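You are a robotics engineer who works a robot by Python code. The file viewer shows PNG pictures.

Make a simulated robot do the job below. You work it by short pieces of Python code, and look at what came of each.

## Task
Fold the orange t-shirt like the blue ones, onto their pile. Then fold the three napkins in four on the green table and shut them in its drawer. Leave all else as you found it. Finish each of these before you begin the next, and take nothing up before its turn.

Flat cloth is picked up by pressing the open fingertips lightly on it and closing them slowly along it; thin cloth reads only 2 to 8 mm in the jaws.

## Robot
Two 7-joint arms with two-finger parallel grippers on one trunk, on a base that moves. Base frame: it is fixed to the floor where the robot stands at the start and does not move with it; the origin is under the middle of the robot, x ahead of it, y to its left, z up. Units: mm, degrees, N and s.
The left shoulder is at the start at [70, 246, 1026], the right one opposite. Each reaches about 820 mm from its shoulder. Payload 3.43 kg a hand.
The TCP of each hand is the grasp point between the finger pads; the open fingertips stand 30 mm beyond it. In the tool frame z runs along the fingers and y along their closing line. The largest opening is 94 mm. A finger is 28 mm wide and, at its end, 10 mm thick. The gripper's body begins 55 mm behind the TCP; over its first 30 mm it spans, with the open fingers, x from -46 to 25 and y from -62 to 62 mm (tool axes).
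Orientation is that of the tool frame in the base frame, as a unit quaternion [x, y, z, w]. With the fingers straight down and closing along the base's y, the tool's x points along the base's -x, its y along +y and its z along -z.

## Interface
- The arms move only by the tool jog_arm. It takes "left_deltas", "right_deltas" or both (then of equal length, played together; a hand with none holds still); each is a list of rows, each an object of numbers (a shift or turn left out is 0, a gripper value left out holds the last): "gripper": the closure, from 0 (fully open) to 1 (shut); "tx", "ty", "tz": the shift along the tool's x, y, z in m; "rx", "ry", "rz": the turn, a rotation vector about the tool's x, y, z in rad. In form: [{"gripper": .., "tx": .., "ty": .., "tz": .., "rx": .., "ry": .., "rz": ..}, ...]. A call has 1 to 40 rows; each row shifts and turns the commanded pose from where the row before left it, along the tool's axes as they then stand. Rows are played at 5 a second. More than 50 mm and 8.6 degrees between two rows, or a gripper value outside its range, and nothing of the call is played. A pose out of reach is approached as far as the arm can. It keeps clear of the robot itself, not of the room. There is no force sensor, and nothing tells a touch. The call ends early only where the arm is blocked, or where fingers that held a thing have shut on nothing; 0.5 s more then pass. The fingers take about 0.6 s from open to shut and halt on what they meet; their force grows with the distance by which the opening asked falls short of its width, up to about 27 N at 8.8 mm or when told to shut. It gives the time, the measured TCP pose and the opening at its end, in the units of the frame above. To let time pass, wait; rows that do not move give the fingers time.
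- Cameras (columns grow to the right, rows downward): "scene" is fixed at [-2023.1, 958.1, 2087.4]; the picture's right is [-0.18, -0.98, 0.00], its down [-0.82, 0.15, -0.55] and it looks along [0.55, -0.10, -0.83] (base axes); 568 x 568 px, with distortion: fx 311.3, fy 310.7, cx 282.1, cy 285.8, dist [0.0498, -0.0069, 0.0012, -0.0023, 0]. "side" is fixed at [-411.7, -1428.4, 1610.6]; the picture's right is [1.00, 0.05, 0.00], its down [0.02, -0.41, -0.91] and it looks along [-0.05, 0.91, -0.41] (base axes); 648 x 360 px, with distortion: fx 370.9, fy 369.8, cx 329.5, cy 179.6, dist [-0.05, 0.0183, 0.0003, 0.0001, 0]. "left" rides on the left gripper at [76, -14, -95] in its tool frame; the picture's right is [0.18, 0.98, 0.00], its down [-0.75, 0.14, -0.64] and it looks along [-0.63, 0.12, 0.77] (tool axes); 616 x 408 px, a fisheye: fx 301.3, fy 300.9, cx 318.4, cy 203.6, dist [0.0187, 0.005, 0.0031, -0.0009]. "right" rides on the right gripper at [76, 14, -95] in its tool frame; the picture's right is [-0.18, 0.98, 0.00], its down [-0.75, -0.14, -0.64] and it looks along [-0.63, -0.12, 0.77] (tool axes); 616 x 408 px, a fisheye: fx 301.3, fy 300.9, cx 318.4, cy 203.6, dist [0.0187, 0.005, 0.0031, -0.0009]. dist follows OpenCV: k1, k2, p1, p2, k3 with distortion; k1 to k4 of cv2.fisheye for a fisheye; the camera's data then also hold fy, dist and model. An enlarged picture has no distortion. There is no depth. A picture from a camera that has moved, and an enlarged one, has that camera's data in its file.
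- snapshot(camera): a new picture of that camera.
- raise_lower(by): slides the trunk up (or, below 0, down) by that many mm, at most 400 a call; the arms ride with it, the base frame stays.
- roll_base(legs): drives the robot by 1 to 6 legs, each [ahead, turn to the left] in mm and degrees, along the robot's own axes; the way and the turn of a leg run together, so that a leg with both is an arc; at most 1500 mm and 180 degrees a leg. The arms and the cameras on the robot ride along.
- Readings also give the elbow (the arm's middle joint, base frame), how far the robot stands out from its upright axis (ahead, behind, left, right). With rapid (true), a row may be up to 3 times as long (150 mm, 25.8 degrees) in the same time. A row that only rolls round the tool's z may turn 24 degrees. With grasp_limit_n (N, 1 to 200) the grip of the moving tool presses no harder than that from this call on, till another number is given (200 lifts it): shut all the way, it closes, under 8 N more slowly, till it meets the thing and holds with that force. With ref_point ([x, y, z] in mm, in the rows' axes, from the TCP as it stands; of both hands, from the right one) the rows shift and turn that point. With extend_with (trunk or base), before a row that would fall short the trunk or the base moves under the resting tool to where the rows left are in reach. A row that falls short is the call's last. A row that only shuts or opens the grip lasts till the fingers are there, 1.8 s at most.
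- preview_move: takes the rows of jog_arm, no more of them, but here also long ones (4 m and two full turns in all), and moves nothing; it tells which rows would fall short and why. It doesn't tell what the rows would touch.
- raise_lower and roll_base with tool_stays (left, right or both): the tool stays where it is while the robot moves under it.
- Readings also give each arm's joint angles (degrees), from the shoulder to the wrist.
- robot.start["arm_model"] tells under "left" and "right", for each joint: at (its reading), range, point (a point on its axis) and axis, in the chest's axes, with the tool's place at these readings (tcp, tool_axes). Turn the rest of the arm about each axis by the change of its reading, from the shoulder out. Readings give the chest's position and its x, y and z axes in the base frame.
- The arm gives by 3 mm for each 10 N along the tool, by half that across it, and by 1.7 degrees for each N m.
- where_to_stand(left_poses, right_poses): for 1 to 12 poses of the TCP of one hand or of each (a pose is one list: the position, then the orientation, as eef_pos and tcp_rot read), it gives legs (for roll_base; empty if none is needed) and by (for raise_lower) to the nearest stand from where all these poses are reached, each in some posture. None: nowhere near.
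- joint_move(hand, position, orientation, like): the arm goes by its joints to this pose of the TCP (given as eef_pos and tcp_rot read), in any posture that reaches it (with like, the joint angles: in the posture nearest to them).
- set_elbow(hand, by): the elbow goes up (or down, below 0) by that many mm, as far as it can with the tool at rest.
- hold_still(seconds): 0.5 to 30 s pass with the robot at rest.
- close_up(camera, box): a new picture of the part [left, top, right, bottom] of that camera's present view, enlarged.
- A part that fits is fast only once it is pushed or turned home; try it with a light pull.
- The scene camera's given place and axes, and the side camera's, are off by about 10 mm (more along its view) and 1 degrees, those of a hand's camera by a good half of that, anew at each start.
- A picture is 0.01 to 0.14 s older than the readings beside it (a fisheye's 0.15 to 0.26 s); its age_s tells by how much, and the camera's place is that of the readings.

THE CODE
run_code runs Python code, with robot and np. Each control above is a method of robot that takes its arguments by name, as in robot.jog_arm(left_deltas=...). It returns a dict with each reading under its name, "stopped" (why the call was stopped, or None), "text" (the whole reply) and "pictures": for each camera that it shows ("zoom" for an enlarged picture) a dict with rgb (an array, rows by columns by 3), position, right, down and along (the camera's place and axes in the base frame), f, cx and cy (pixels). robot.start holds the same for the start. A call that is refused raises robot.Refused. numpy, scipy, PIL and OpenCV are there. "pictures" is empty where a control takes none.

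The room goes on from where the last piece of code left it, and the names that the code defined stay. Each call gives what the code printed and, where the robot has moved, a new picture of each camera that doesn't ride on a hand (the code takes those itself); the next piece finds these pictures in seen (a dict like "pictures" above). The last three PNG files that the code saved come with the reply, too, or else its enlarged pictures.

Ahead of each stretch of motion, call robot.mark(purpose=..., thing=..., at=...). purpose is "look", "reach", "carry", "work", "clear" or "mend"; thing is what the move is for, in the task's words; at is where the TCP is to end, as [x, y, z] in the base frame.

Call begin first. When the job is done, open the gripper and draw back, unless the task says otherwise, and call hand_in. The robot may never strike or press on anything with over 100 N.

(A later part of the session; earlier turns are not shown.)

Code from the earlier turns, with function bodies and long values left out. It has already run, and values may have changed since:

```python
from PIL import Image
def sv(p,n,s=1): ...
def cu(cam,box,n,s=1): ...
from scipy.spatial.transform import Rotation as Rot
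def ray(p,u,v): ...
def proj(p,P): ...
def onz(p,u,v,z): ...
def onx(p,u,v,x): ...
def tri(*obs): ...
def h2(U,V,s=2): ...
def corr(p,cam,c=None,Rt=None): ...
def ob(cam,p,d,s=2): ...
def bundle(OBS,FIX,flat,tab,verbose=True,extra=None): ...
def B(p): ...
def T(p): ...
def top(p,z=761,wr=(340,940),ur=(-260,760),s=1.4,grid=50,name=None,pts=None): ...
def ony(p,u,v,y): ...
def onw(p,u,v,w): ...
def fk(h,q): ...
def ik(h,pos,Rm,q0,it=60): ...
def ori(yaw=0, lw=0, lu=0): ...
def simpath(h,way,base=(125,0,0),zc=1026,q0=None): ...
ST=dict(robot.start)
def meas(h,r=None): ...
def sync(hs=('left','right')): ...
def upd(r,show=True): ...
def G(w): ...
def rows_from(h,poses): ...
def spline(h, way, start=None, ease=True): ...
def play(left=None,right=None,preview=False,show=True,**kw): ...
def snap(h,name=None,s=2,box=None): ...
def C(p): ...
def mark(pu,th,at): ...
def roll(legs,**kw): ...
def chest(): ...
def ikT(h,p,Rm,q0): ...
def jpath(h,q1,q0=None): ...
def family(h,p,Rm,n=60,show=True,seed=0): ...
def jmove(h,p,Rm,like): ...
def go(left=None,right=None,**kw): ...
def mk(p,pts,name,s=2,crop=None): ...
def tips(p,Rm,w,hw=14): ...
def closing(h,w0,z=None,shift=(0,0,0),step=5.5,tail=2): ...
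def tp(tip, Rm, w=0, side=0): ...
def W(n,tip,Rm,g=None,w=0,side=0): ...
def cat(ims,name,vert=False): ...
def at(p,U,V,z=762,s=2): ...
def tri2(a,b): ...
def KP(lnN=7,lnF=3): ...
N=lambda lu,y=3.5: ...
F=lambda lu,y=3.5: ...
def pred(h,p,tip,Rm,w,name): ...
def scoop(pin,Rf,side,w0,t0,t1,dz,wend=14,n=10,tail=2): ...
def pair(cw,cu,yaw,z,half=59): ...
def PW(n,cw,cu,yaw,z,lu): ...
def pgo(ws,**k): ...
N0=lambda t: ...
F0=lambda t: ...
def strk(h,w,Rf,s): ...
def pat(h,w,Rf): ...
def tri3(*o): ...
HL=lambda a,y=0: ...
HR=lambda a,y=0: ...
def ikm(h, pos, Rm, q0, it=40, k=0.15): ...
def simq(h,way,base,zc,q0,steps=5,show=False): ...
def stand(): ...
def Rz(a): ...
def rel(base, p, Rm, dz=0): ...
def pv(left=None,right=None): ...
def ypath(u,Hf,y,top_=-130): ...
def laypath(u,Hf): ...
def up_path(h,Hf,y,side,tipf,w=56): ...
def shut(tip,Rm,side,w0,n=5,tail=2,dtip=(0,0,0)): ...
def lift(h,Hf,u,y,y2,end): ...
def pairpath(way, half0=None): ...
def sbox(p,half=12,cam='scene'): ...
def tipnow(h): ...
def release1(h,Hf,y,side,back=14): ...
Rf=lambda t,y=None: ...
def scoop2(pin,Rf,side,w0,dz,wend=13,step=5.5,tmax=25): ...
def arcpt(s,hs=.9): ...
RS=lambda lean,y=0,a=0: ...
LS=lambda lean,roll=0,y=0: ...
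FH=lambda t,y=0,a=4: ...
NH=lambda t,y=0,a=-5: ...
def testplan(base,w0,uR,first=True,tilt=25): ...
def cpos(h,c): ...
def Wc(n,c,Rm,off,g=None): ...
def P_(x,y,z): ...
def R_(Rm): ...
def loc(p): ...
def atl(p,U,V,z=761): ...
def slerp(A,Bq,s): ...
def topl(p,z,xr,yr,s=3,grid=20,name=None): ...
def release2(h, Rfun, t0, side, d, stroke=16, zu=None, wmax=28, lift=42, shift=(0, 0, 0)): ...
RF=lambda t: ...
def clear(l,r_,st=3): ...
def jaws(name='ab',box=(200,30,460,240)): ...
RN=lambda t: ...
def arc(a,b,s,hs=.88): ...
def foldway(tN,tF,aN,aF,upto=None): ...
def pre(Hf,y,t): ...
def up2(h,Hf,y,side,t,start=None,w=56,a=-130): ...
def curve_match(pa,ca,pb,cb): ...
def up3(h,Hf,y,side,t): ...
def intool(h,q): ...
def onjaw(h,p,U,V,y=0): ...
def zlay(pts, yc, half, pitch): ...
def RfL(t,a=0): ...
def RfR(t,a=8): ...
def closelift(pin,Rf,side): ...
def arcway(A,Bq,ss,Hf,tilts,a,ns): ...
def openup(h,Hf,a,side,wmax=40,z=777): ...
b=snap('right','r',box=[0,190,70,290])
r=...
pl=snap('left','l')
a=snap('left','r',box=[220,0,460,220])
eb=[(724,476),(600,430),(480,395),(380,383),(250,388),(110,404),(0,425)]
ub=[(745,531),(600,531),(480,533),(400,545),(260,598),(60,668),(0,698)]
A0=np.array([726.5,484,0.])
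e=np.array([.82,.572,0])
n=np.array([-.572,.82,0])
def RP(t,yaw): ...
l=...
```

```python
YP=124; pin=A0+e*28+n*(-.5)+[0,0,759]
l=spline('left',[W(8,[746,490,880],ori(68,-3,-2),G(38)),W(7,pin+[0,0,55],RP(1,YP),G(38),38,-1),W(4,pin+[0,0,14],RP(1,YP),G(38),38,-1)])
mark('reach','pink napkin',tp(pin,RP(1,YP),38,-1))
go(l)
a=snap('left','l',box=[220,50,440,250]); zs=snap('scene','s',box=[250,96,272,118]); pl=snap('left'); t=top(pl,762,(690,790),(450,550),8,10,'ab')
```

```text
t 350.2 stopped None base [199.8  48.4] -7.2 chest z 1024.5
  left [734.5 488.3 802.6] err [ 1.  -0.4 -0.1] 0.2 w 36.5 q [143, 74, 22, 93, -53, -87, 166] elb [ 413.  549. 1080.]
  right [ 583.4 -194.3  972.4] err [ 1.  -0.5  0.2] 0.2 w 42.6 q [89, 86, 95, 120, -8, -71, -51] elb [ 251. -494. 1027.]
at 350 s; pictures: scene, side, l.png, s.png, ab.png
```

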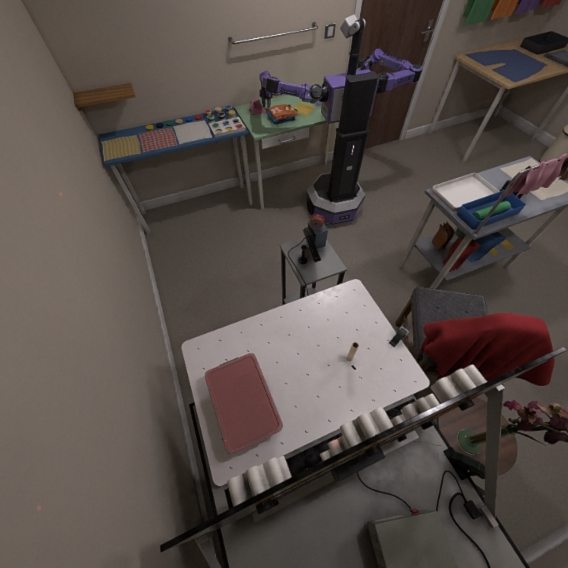

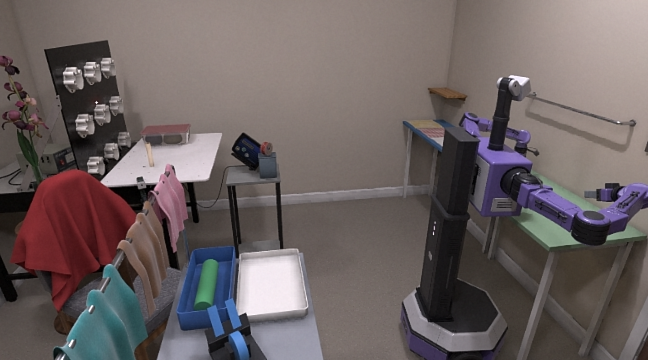

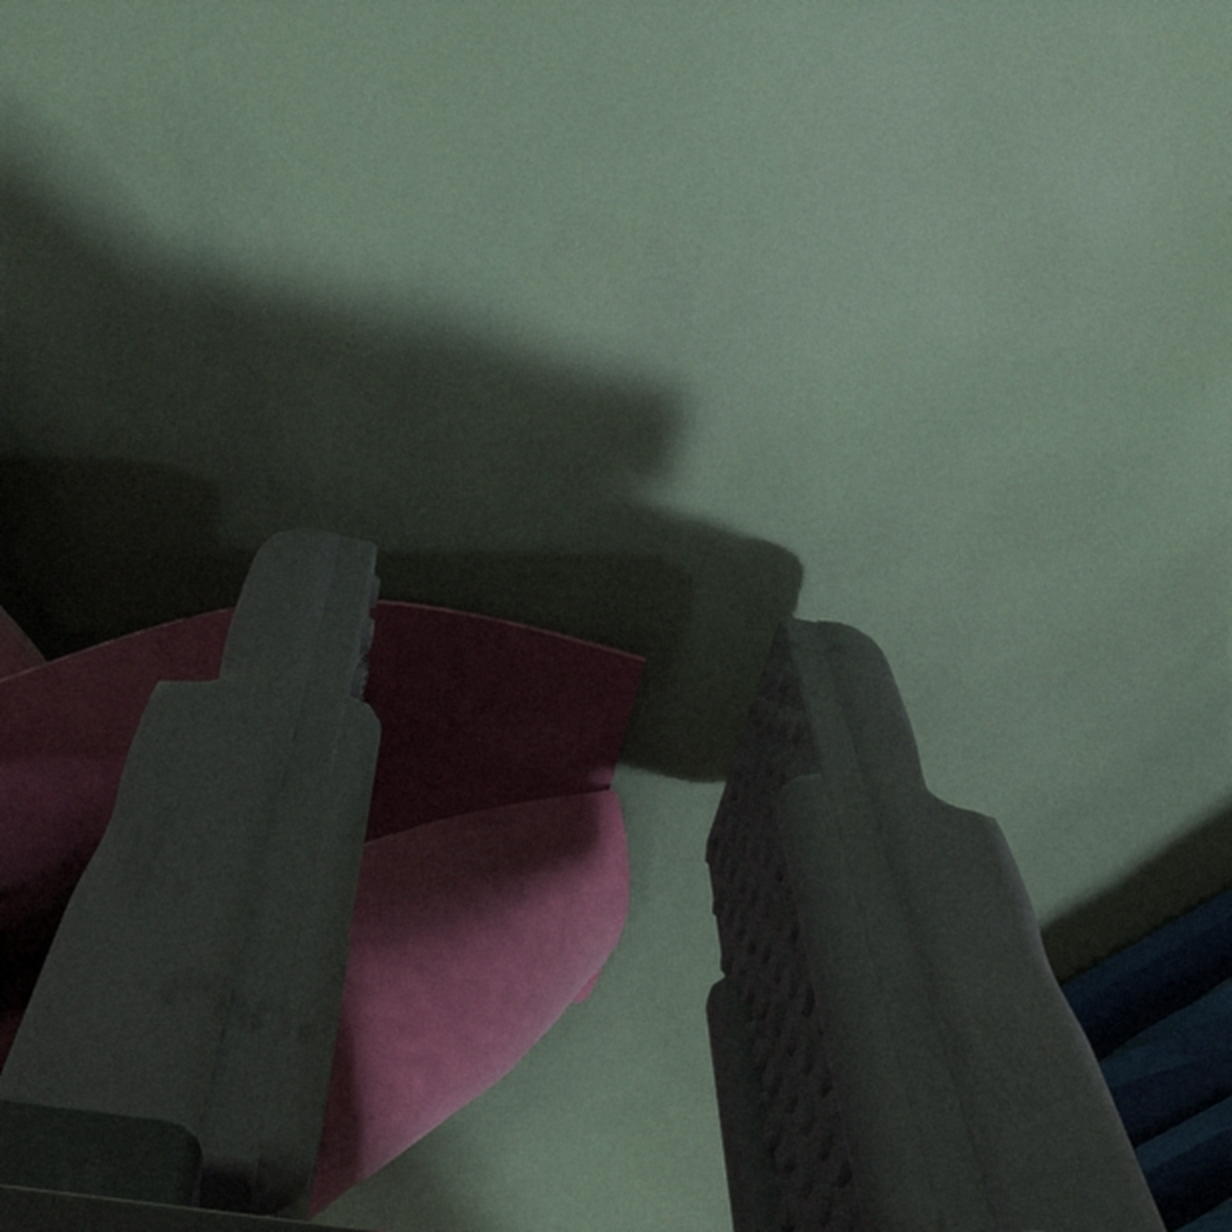

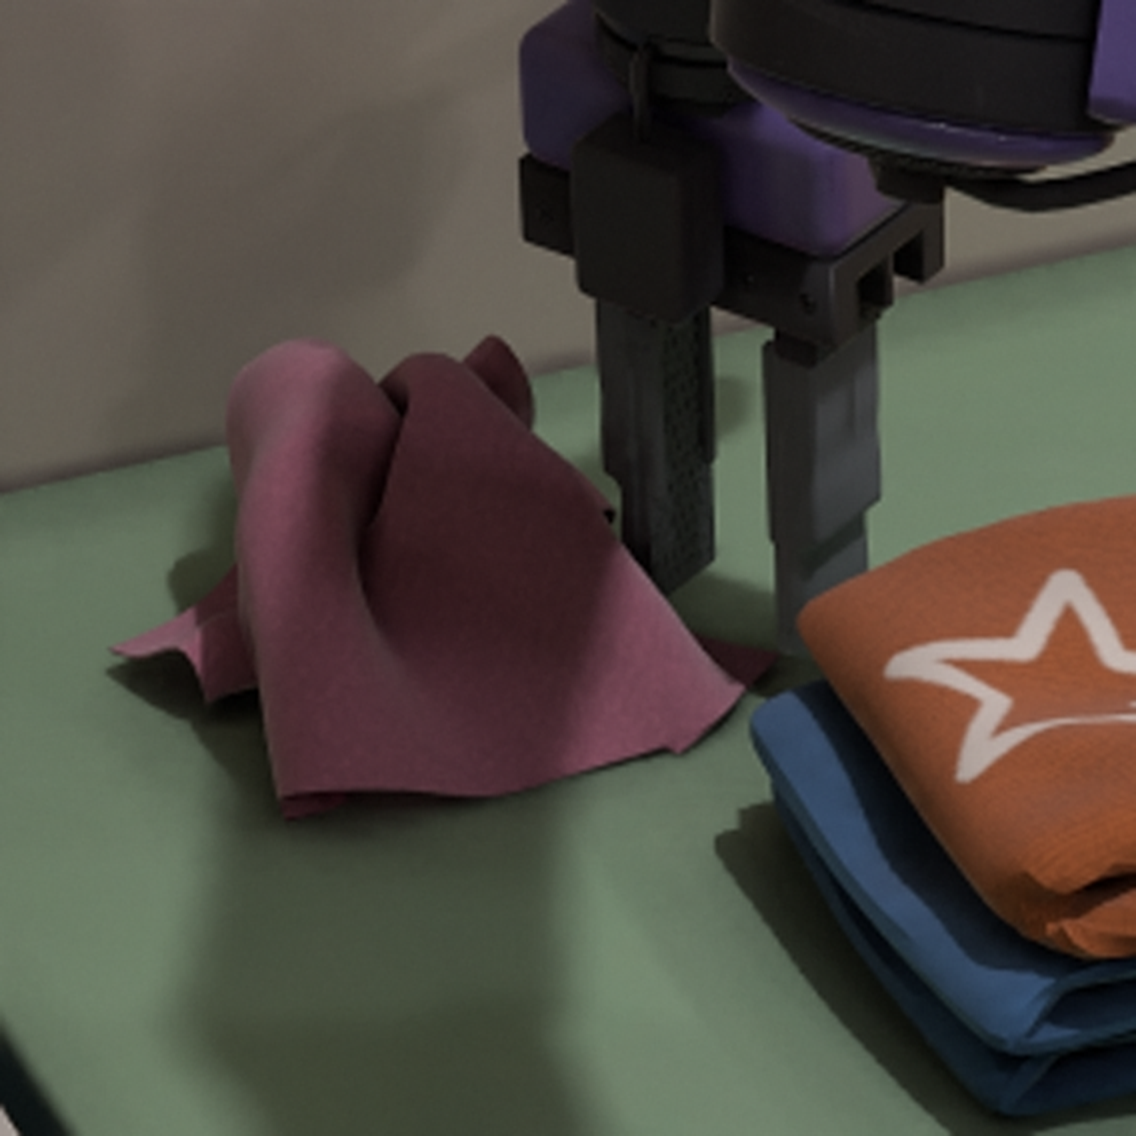

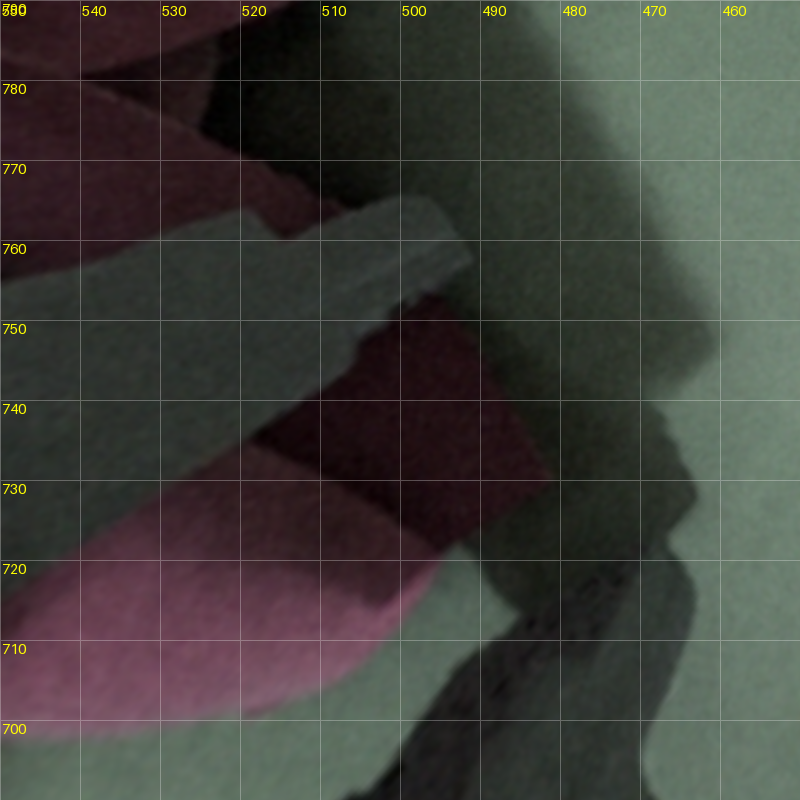

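```python
pin=A0+e*30+n*(-2.5)+[0,0,758.6]
Rf=lambda t:RP(t,YP)
l=spline('left',[W(3,pin,Rf(1.2),G(38),38,-1)])+scoop2(pin,Rf,-1,38,.8,step=5)[:-2]
go(l)
a=snap('left','l',box=[260,70,400,210]); zs=snap('scene','s',box=[254,100,270,116])
```

```text
t 352.2 stopped None base [199.7  48.4] -7.2 chest z 1024.5
  left [745.7 492.5 790.7] err [ 0.1 -2.   2.6] 0.1 w 13.4 q [140, 72, 22, 91, -56, -81, 164] elb [ 423.  544. 1083.]
  right [ 582.7 -195.1  972.4] err [ 0.4 -1.2  0.2] 0.4 w 42.6 q [89, 86, 95, 120, -8, -71, -51] elb [ 251. -494. 1026.]
at 352 s; pictures: scene, side, l.png, s.png
```

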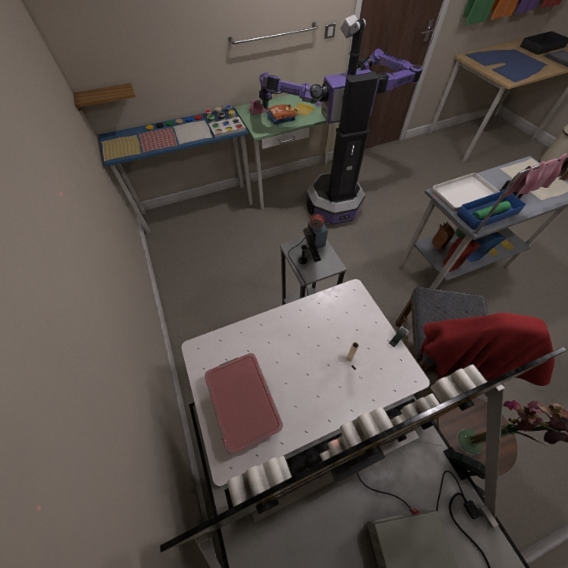

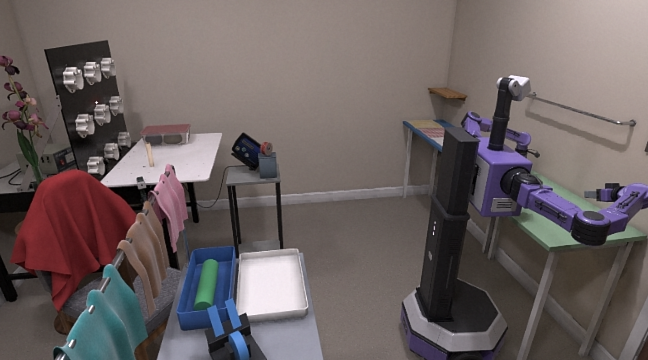

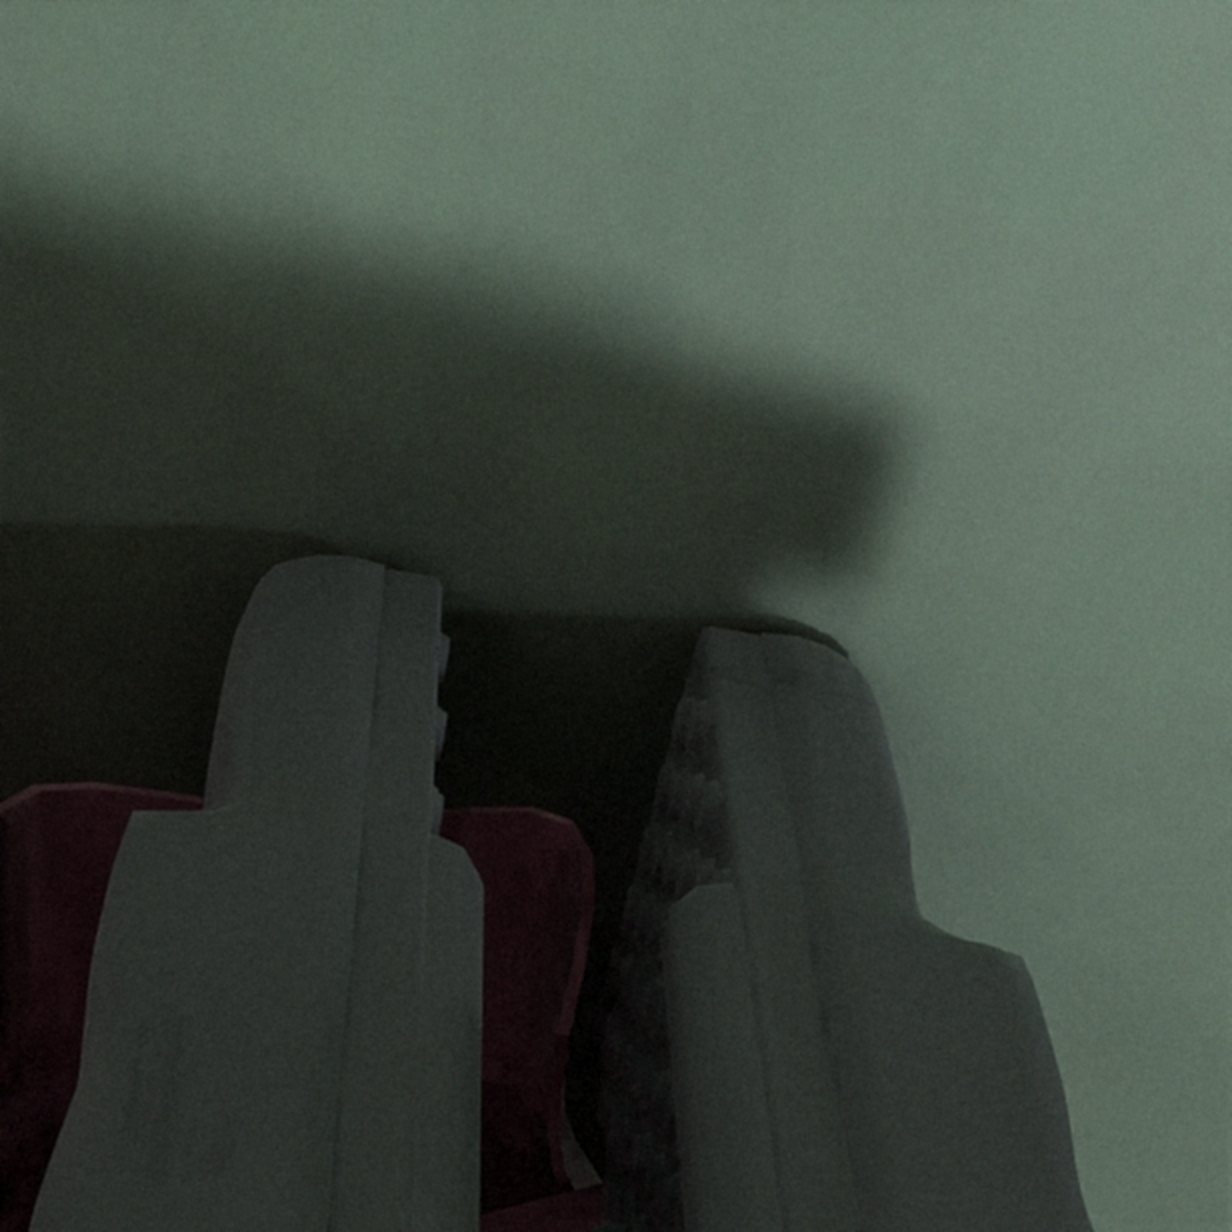

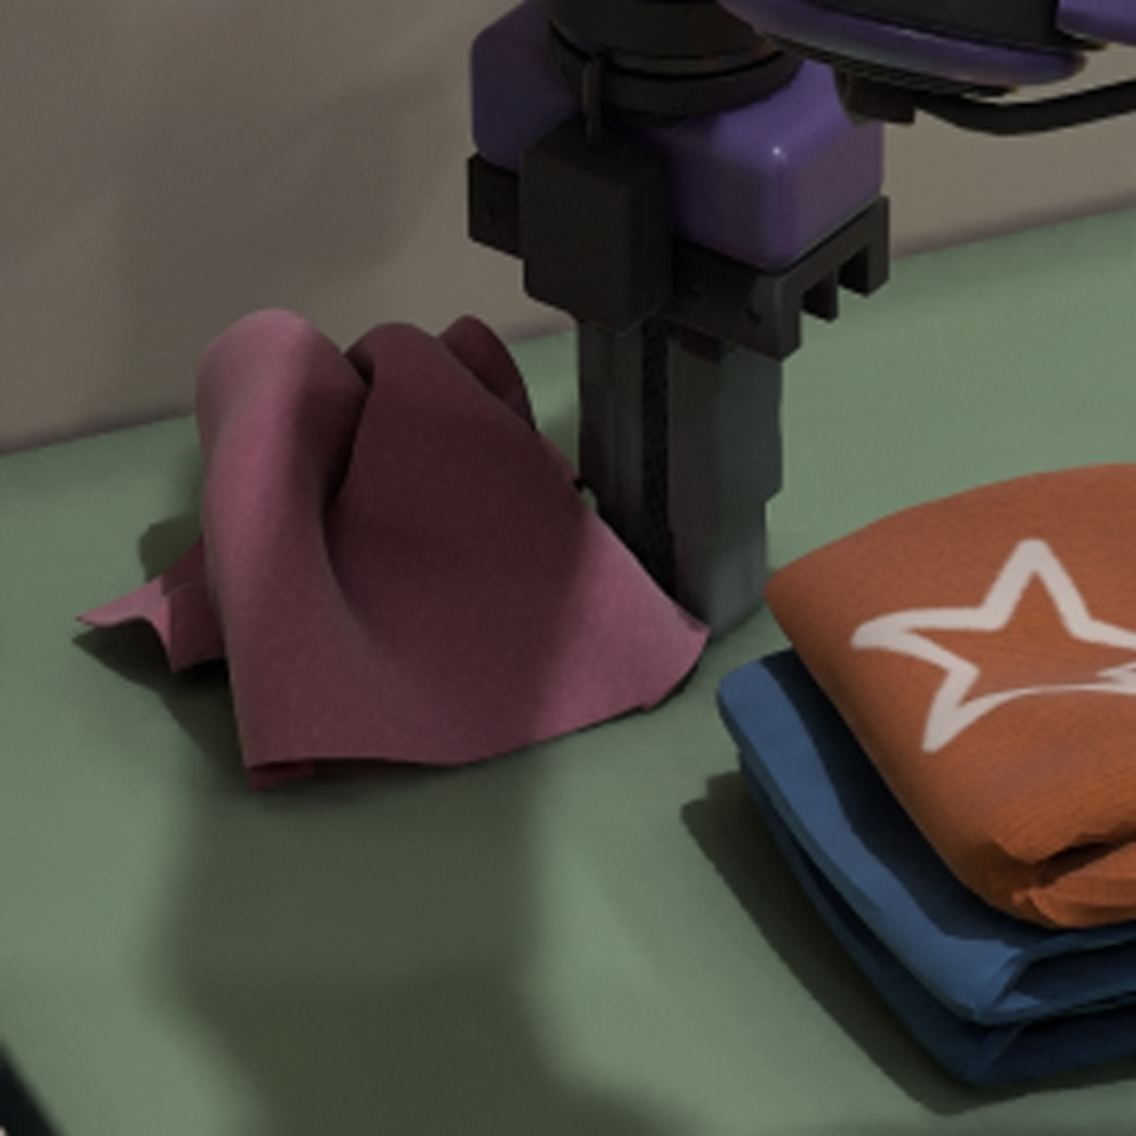

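```python
a=snap('left',box=[290,140,360,240])
def bright(p,name,g=.5): Image.fromarray((255*(p['rgb']/255.)**g).astype(np.uint8)).resize((1232,1232),Image.LANCZOS).save(name+'.png')
bright(a,'l')
```

```text
at 352 s; pictures: l.png
```

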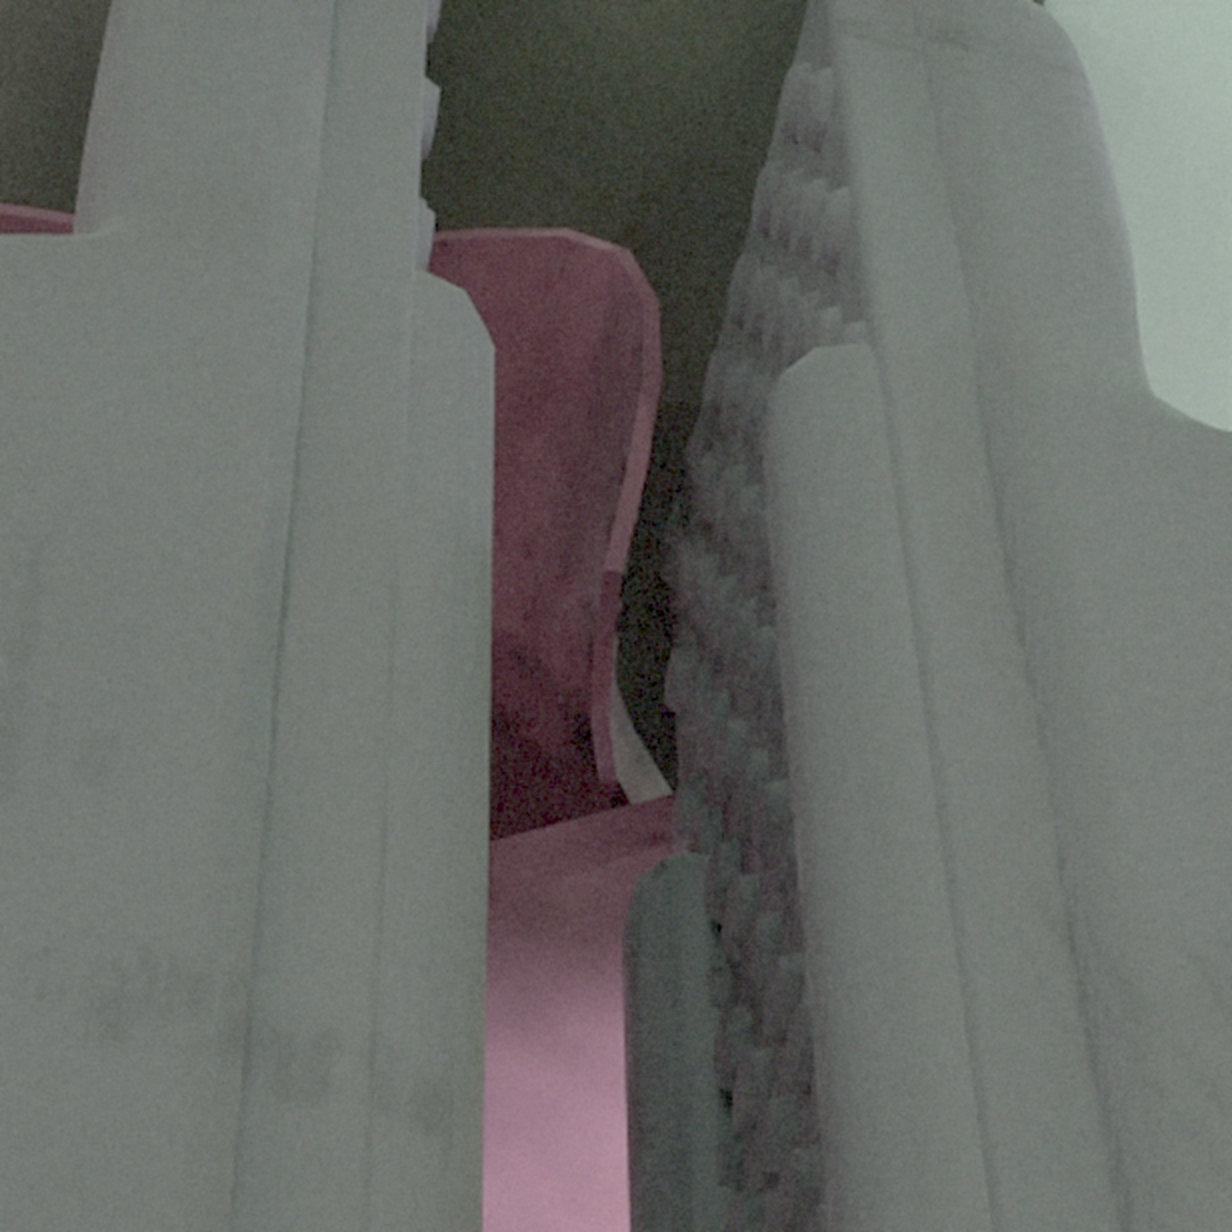

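```python
tt=3.5
l=[(tp(pin+[0,0,2],Rf(tt),13,-1),Rf(tt),G(13)),(tp(pin+[0,0,3],Rf(tt),6,-1),Rf(tt),1.0),(tp(pin+[0,0,3.5],Rf(tt),4,-1),Rf(tt),1.0)]
l+=spline('left',[W(3,pin+[-2,2,30],Rf(0),1.0),W(4,[748,515,880],ori(112,-5,0),1.0)],start=l[-1])
mark('carry','pink napkin',l[-1][0])
go(l)
a=snap('left','l',box=[200,20,460,260]); zs=snap('scene','s',box=[244,86,276,118])
```

```text
t 354.6 stopped None base [199.8  48.4] -7.2 chest z 1024.7
  left [745.9 515.  910.8] err [ 0.5 -0.   0.9] 0.6 w 1.9 q [155, 77, 26, 88, -46, -104, 156] elb [ 394.  554. 1086.]
  right [ 583.2 -194.4  972.3] err [ 0.9 -0.5  0.1] 0.3 w 42.6 q [89, 86, 95, 120, -8, -71, -51] elb [ 252. -493. 1027.]
at 355 s; pictures: scene, side, l.png, s.png
```

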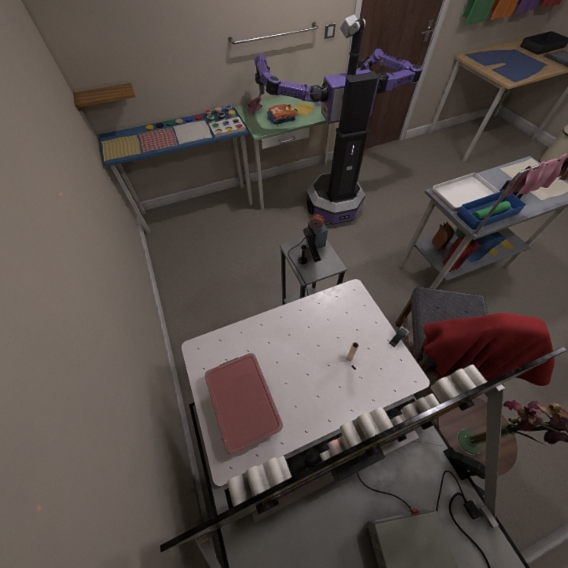

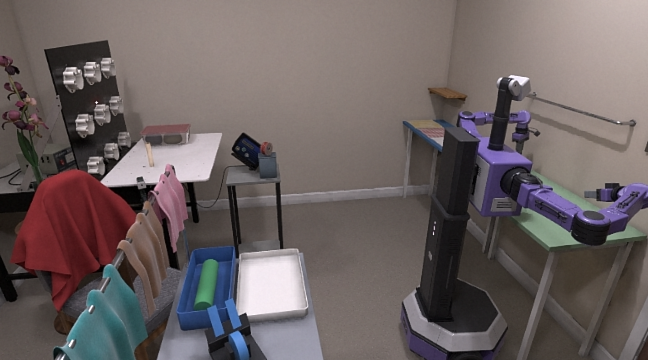

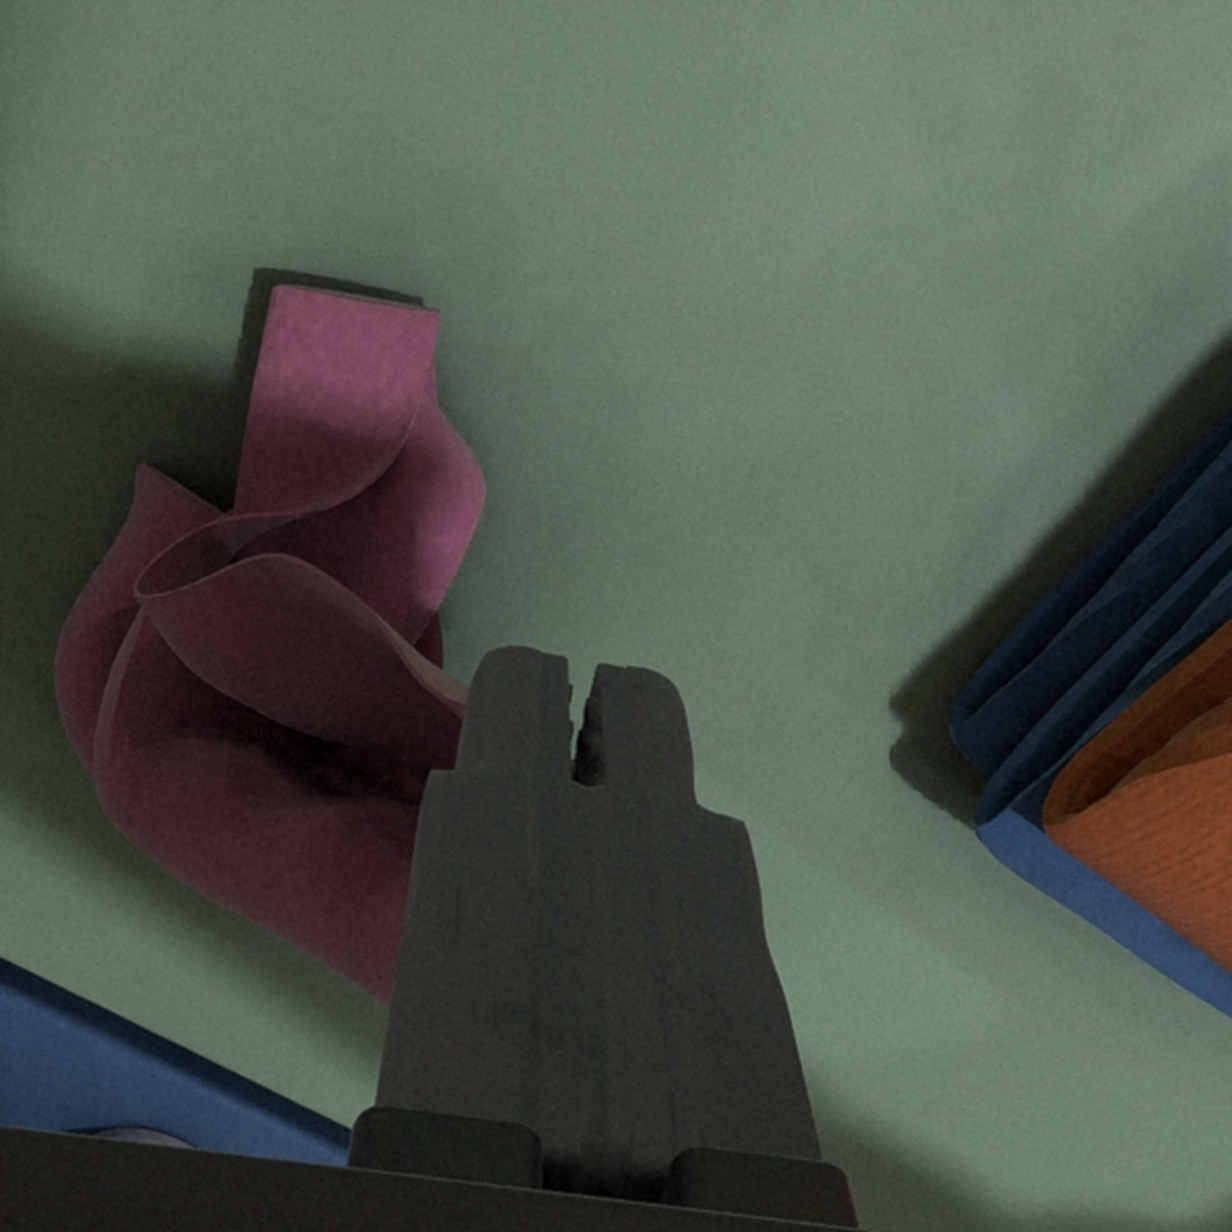

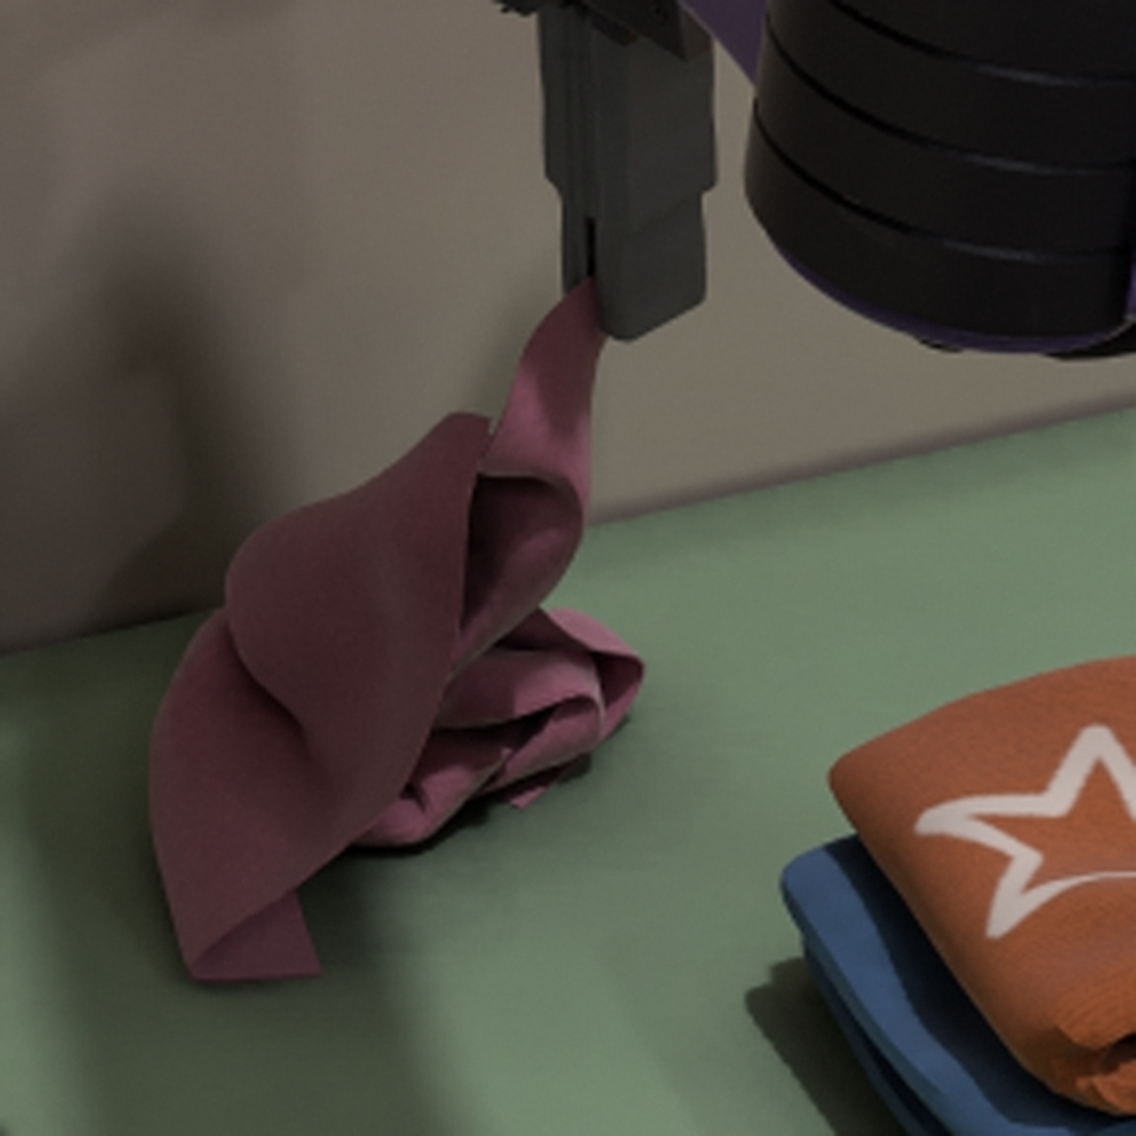

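```python
l=spline('left',[W(5,[742,520,1000],ori(80,-15,-3)),W(5,[718,505,1130],ori(45,-28,-8)),W(6,[680,440,1238],ori(0,-33,-10)),W(7,[630,270,1250],ori(-50,-28,-3)),W(8,P_(400,75,1220),R_(HL(-20)))])
play(l,preview=True); simq('left',[(q[0],q[1]) for q in l[3::3]],stand(),1025,ST['left_joint angles'],3,True)
```

```text
left_deltas 31 rows, max 30.7 7.6
every row is in reach
left [ 737.  518. 1002.] err 0.1 [ 132.   83.   70.   90.  -47. -124.  143.] marg 29.0 7 elbow [ 388.  559. 1060.] wrist [ 695.  509. 1187.]
left [ 724.  515. 1081.] err 0.1 [ 135.   82.   80.   92.  -44. -135.  130.] marg 29.0 6 elbow [ 389.  557. 1071.] wrist [ 660.  495. 1259.]
left [ 704.  501. 1156.] err 0.0 [ 140.   79.   85.   93.  -41. -142.  115.] marg 22.0 6 elbow [ 389.  554. 1087.] wrist [ 615.  475. 1322.]
left [ 684.  475. 1223.] err 0.2 [ 154.   71.   77.   89.  -31. -150.  101.] marg 14.0 6 elbow [ 391.  540. 1130.] wrist [ 589.  445. 1384.]
left [ 664.  435. 1263.] err 0.0 [ 160.   66.   76.   89.  -23. -154.   87.] marg 10.0 6 elbow [ 389.  527. 1159.] wrist [ 561.  404. 1419.]
left [ 641.  373. 1272.] err 0.0 [ 161.   61.   76.   92.  -12. -156.   79.] marg 8.0 6 elbow [ 390.  514. 1180.] wrist [ 542.  352. 1432.]
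left [ 620.  294. 1276.] err 0.0 [ 161.   53.   77.   93.   -4. -153.   67.] marg 9.0 1 elbow [ 396.  487. 1211.] wrist [ 528.  282. 1442.]
left [ 609.  213. 1273.] err 0.1 [ 156.   44.   83.   91.   -2. -149.   55.] marg 14.0 1 elbow [ 417.  450. 1233.] wrist [ 524.  210. 1443.]
left [ 600.  126. 1259.] err 0.1 [ 151.   33.   88.   88.   -3. -142.   43.] marg 19.0 1 elbow [ 443.  400. 1251.] wrist [ 524.  130. 1433.]
left [ 596.   74. 1248.] err 0.1 [ 148.   25.   89.   84.   -3. -139.   27.] marg 22.0 1 elbow [ 456.  363. 1258.] wrist [ 531.   82. 1427.]
at 355 s; pictures: scene, side
```

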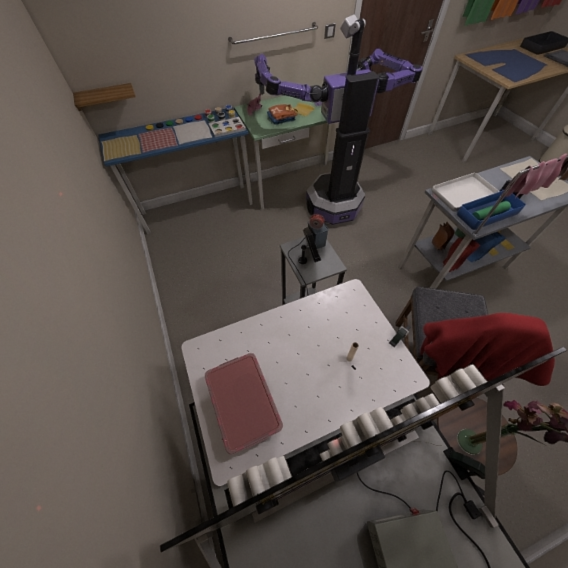

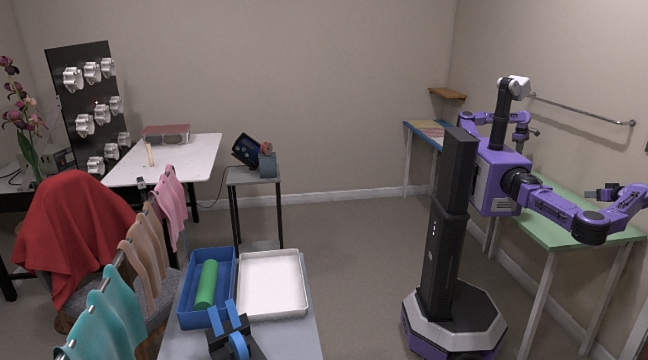

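```python
mark('carry','pink napkin',l[-1][0])
play(l)
pl=snap('left','l'); pr=snap('right','r'); z=snap('side','d',box=[510,90,640,220])
```

```text
t 361.4 stopped None base [199.8  48.4] -7.2 chest z 1024.2
  left [ 595.1   74.  1248.2] err [-0.7  0.   0. ] 0.1 w 1.9 q [144, 25, 95, 84, -2, -145, 33] elb [ 471.  361. 1249.]
  right [ 583.5 -194.4  972.3] err [ 1.1 -0.5  0.1] 0.2 w 42.6 q [89, 86, 95, 120, -8, -72, -51] elb [ 252. -493. 1026.]
at 364 s; pictures: scene, side, l.png, r.png, d.png
```

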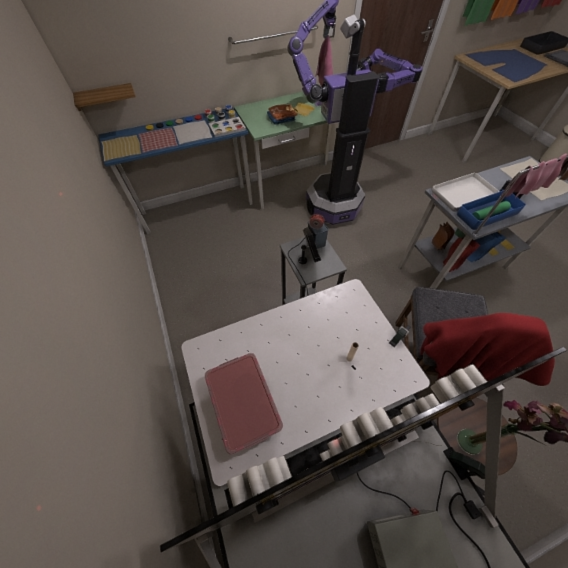

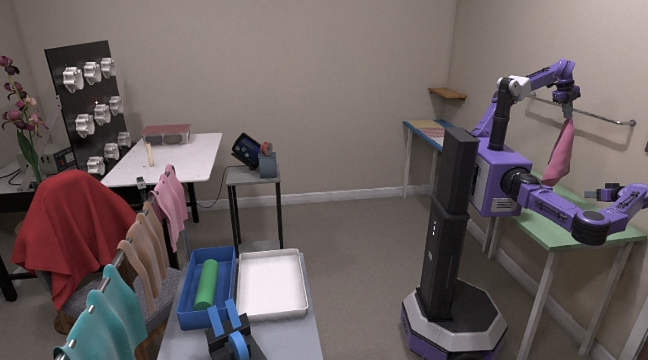

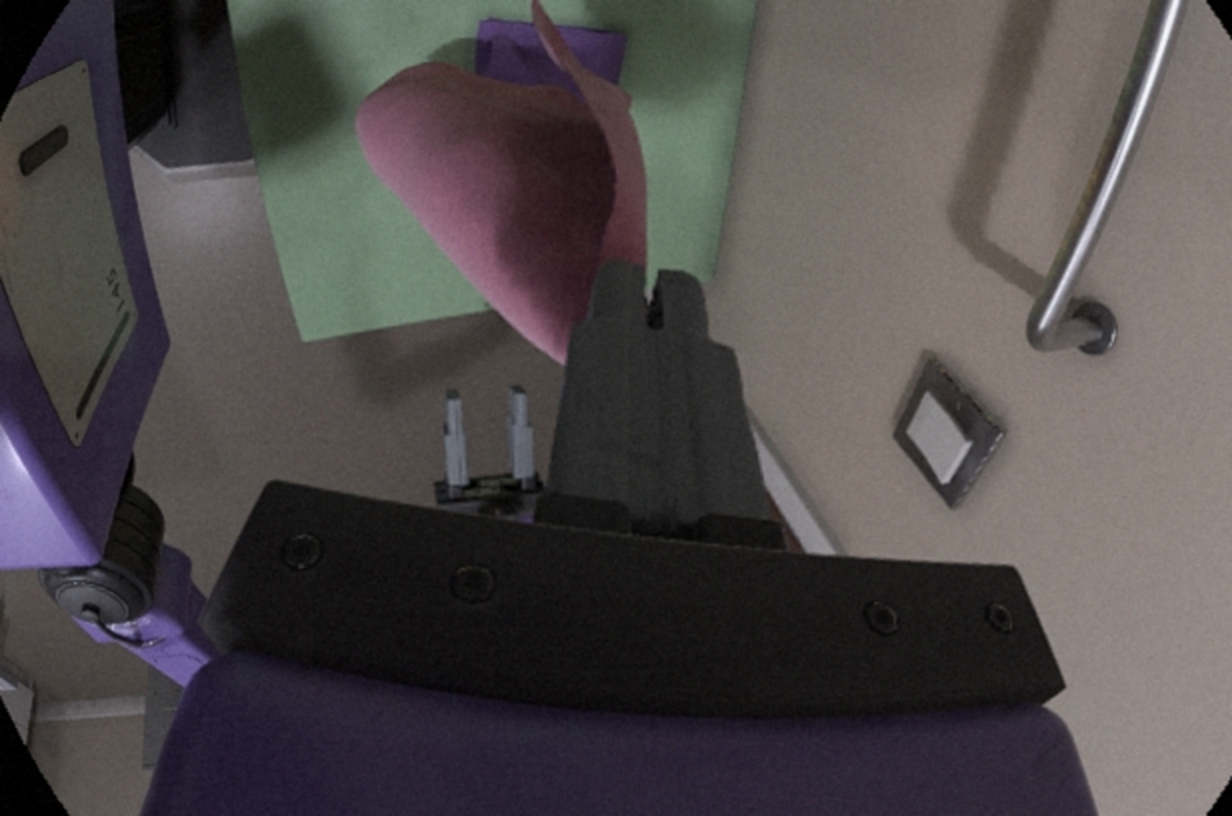

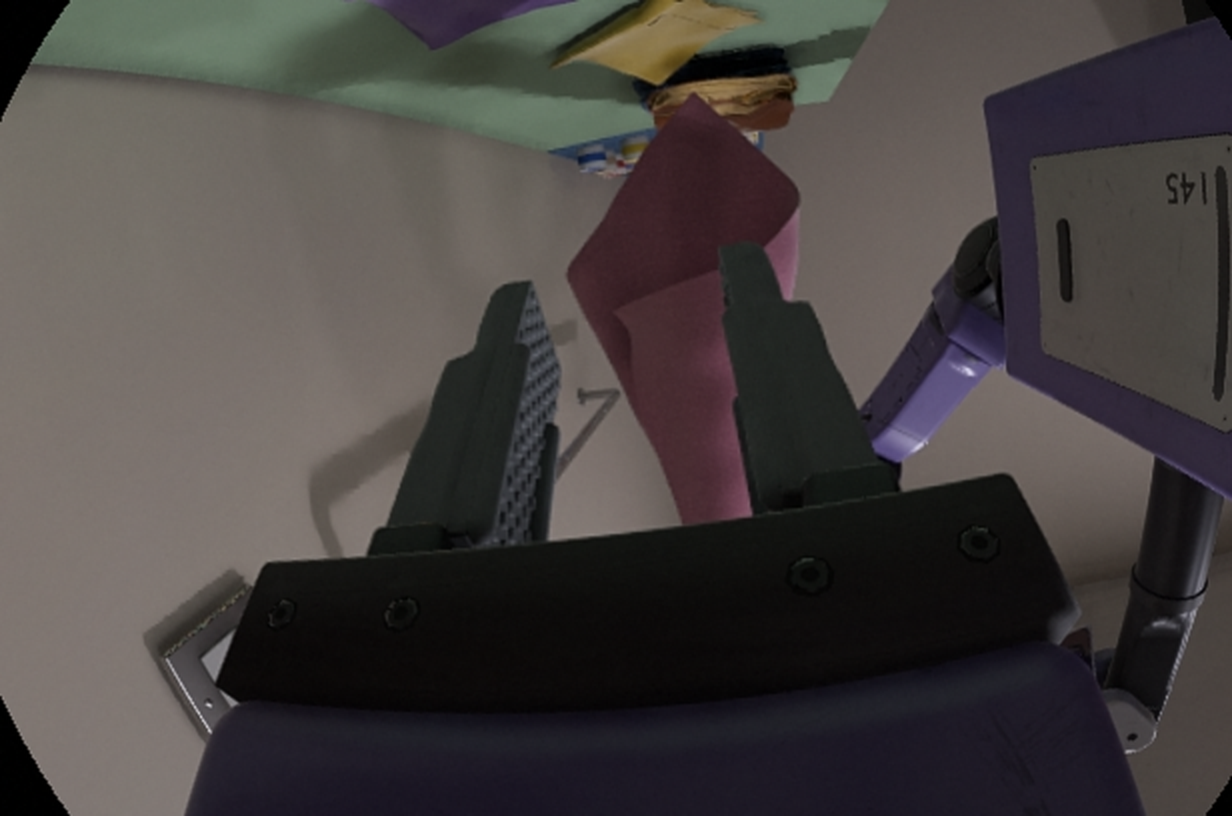

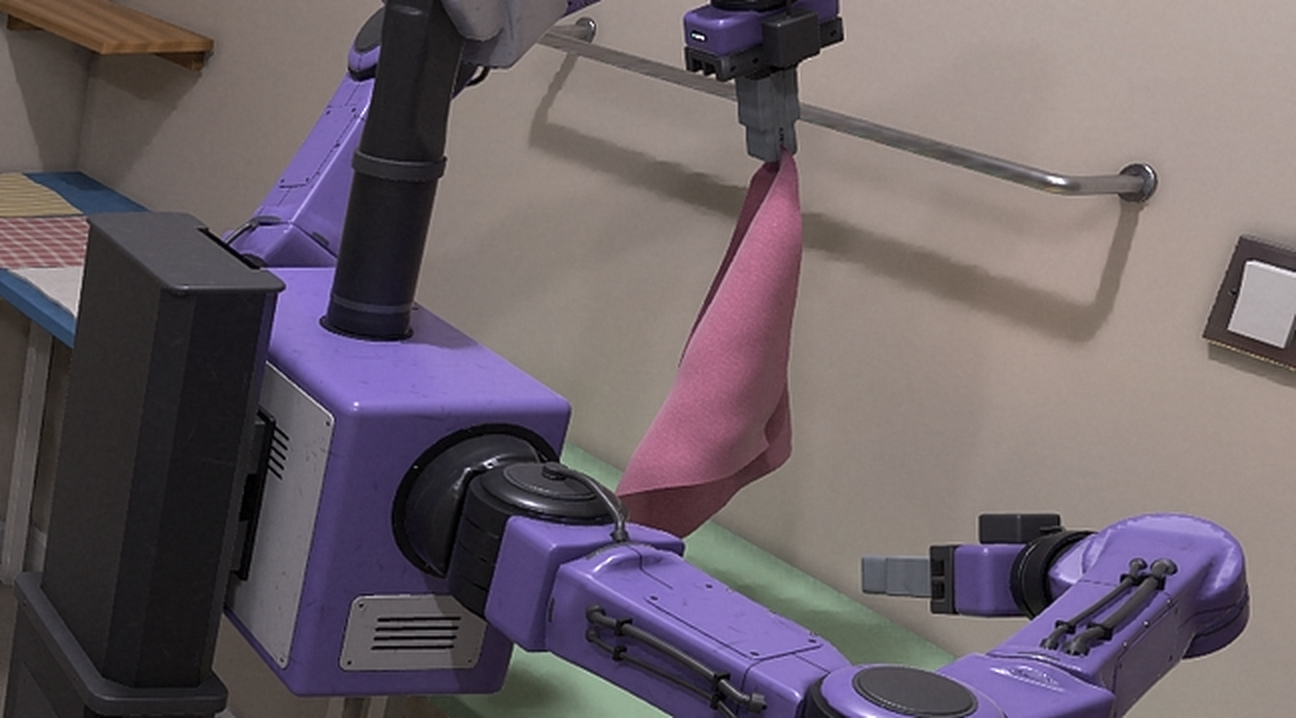

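```python
mark('carry','pink napkin',[428,95,1248])
roll([[-166,0]])
FR=list(stand()); print(FR)
pl=snap('left','l',box=[140,0,400,220]); pr=snap('right','r',box=[230,20,450,280]); z=snap('side','d',box=[500,105,600,205])
```

```text
t 367.4 stopped None base [38.  73.5] -7.7 chest z 1024.2
  left [ 429.9   95.9 1248.2] err [0. 0. 0.] 0.0 w 1.9 q [144, 25, 95, 84, -2, -145, 33] elb [ 306.  383. 1249.]
  right [ 418.5 -172.6  972.4] err [0. 0. 0.] 0.0 w 42.6 q [89, 86, 95, 120, -8, -72, -51] elb [  87. -471. 1026.]
[np.float64(38.04330298863098), np.float64(73.47051856163274), -7.699999999999999]
at 371 s; pictures: scene, side, l.png, r.png, d.png
```

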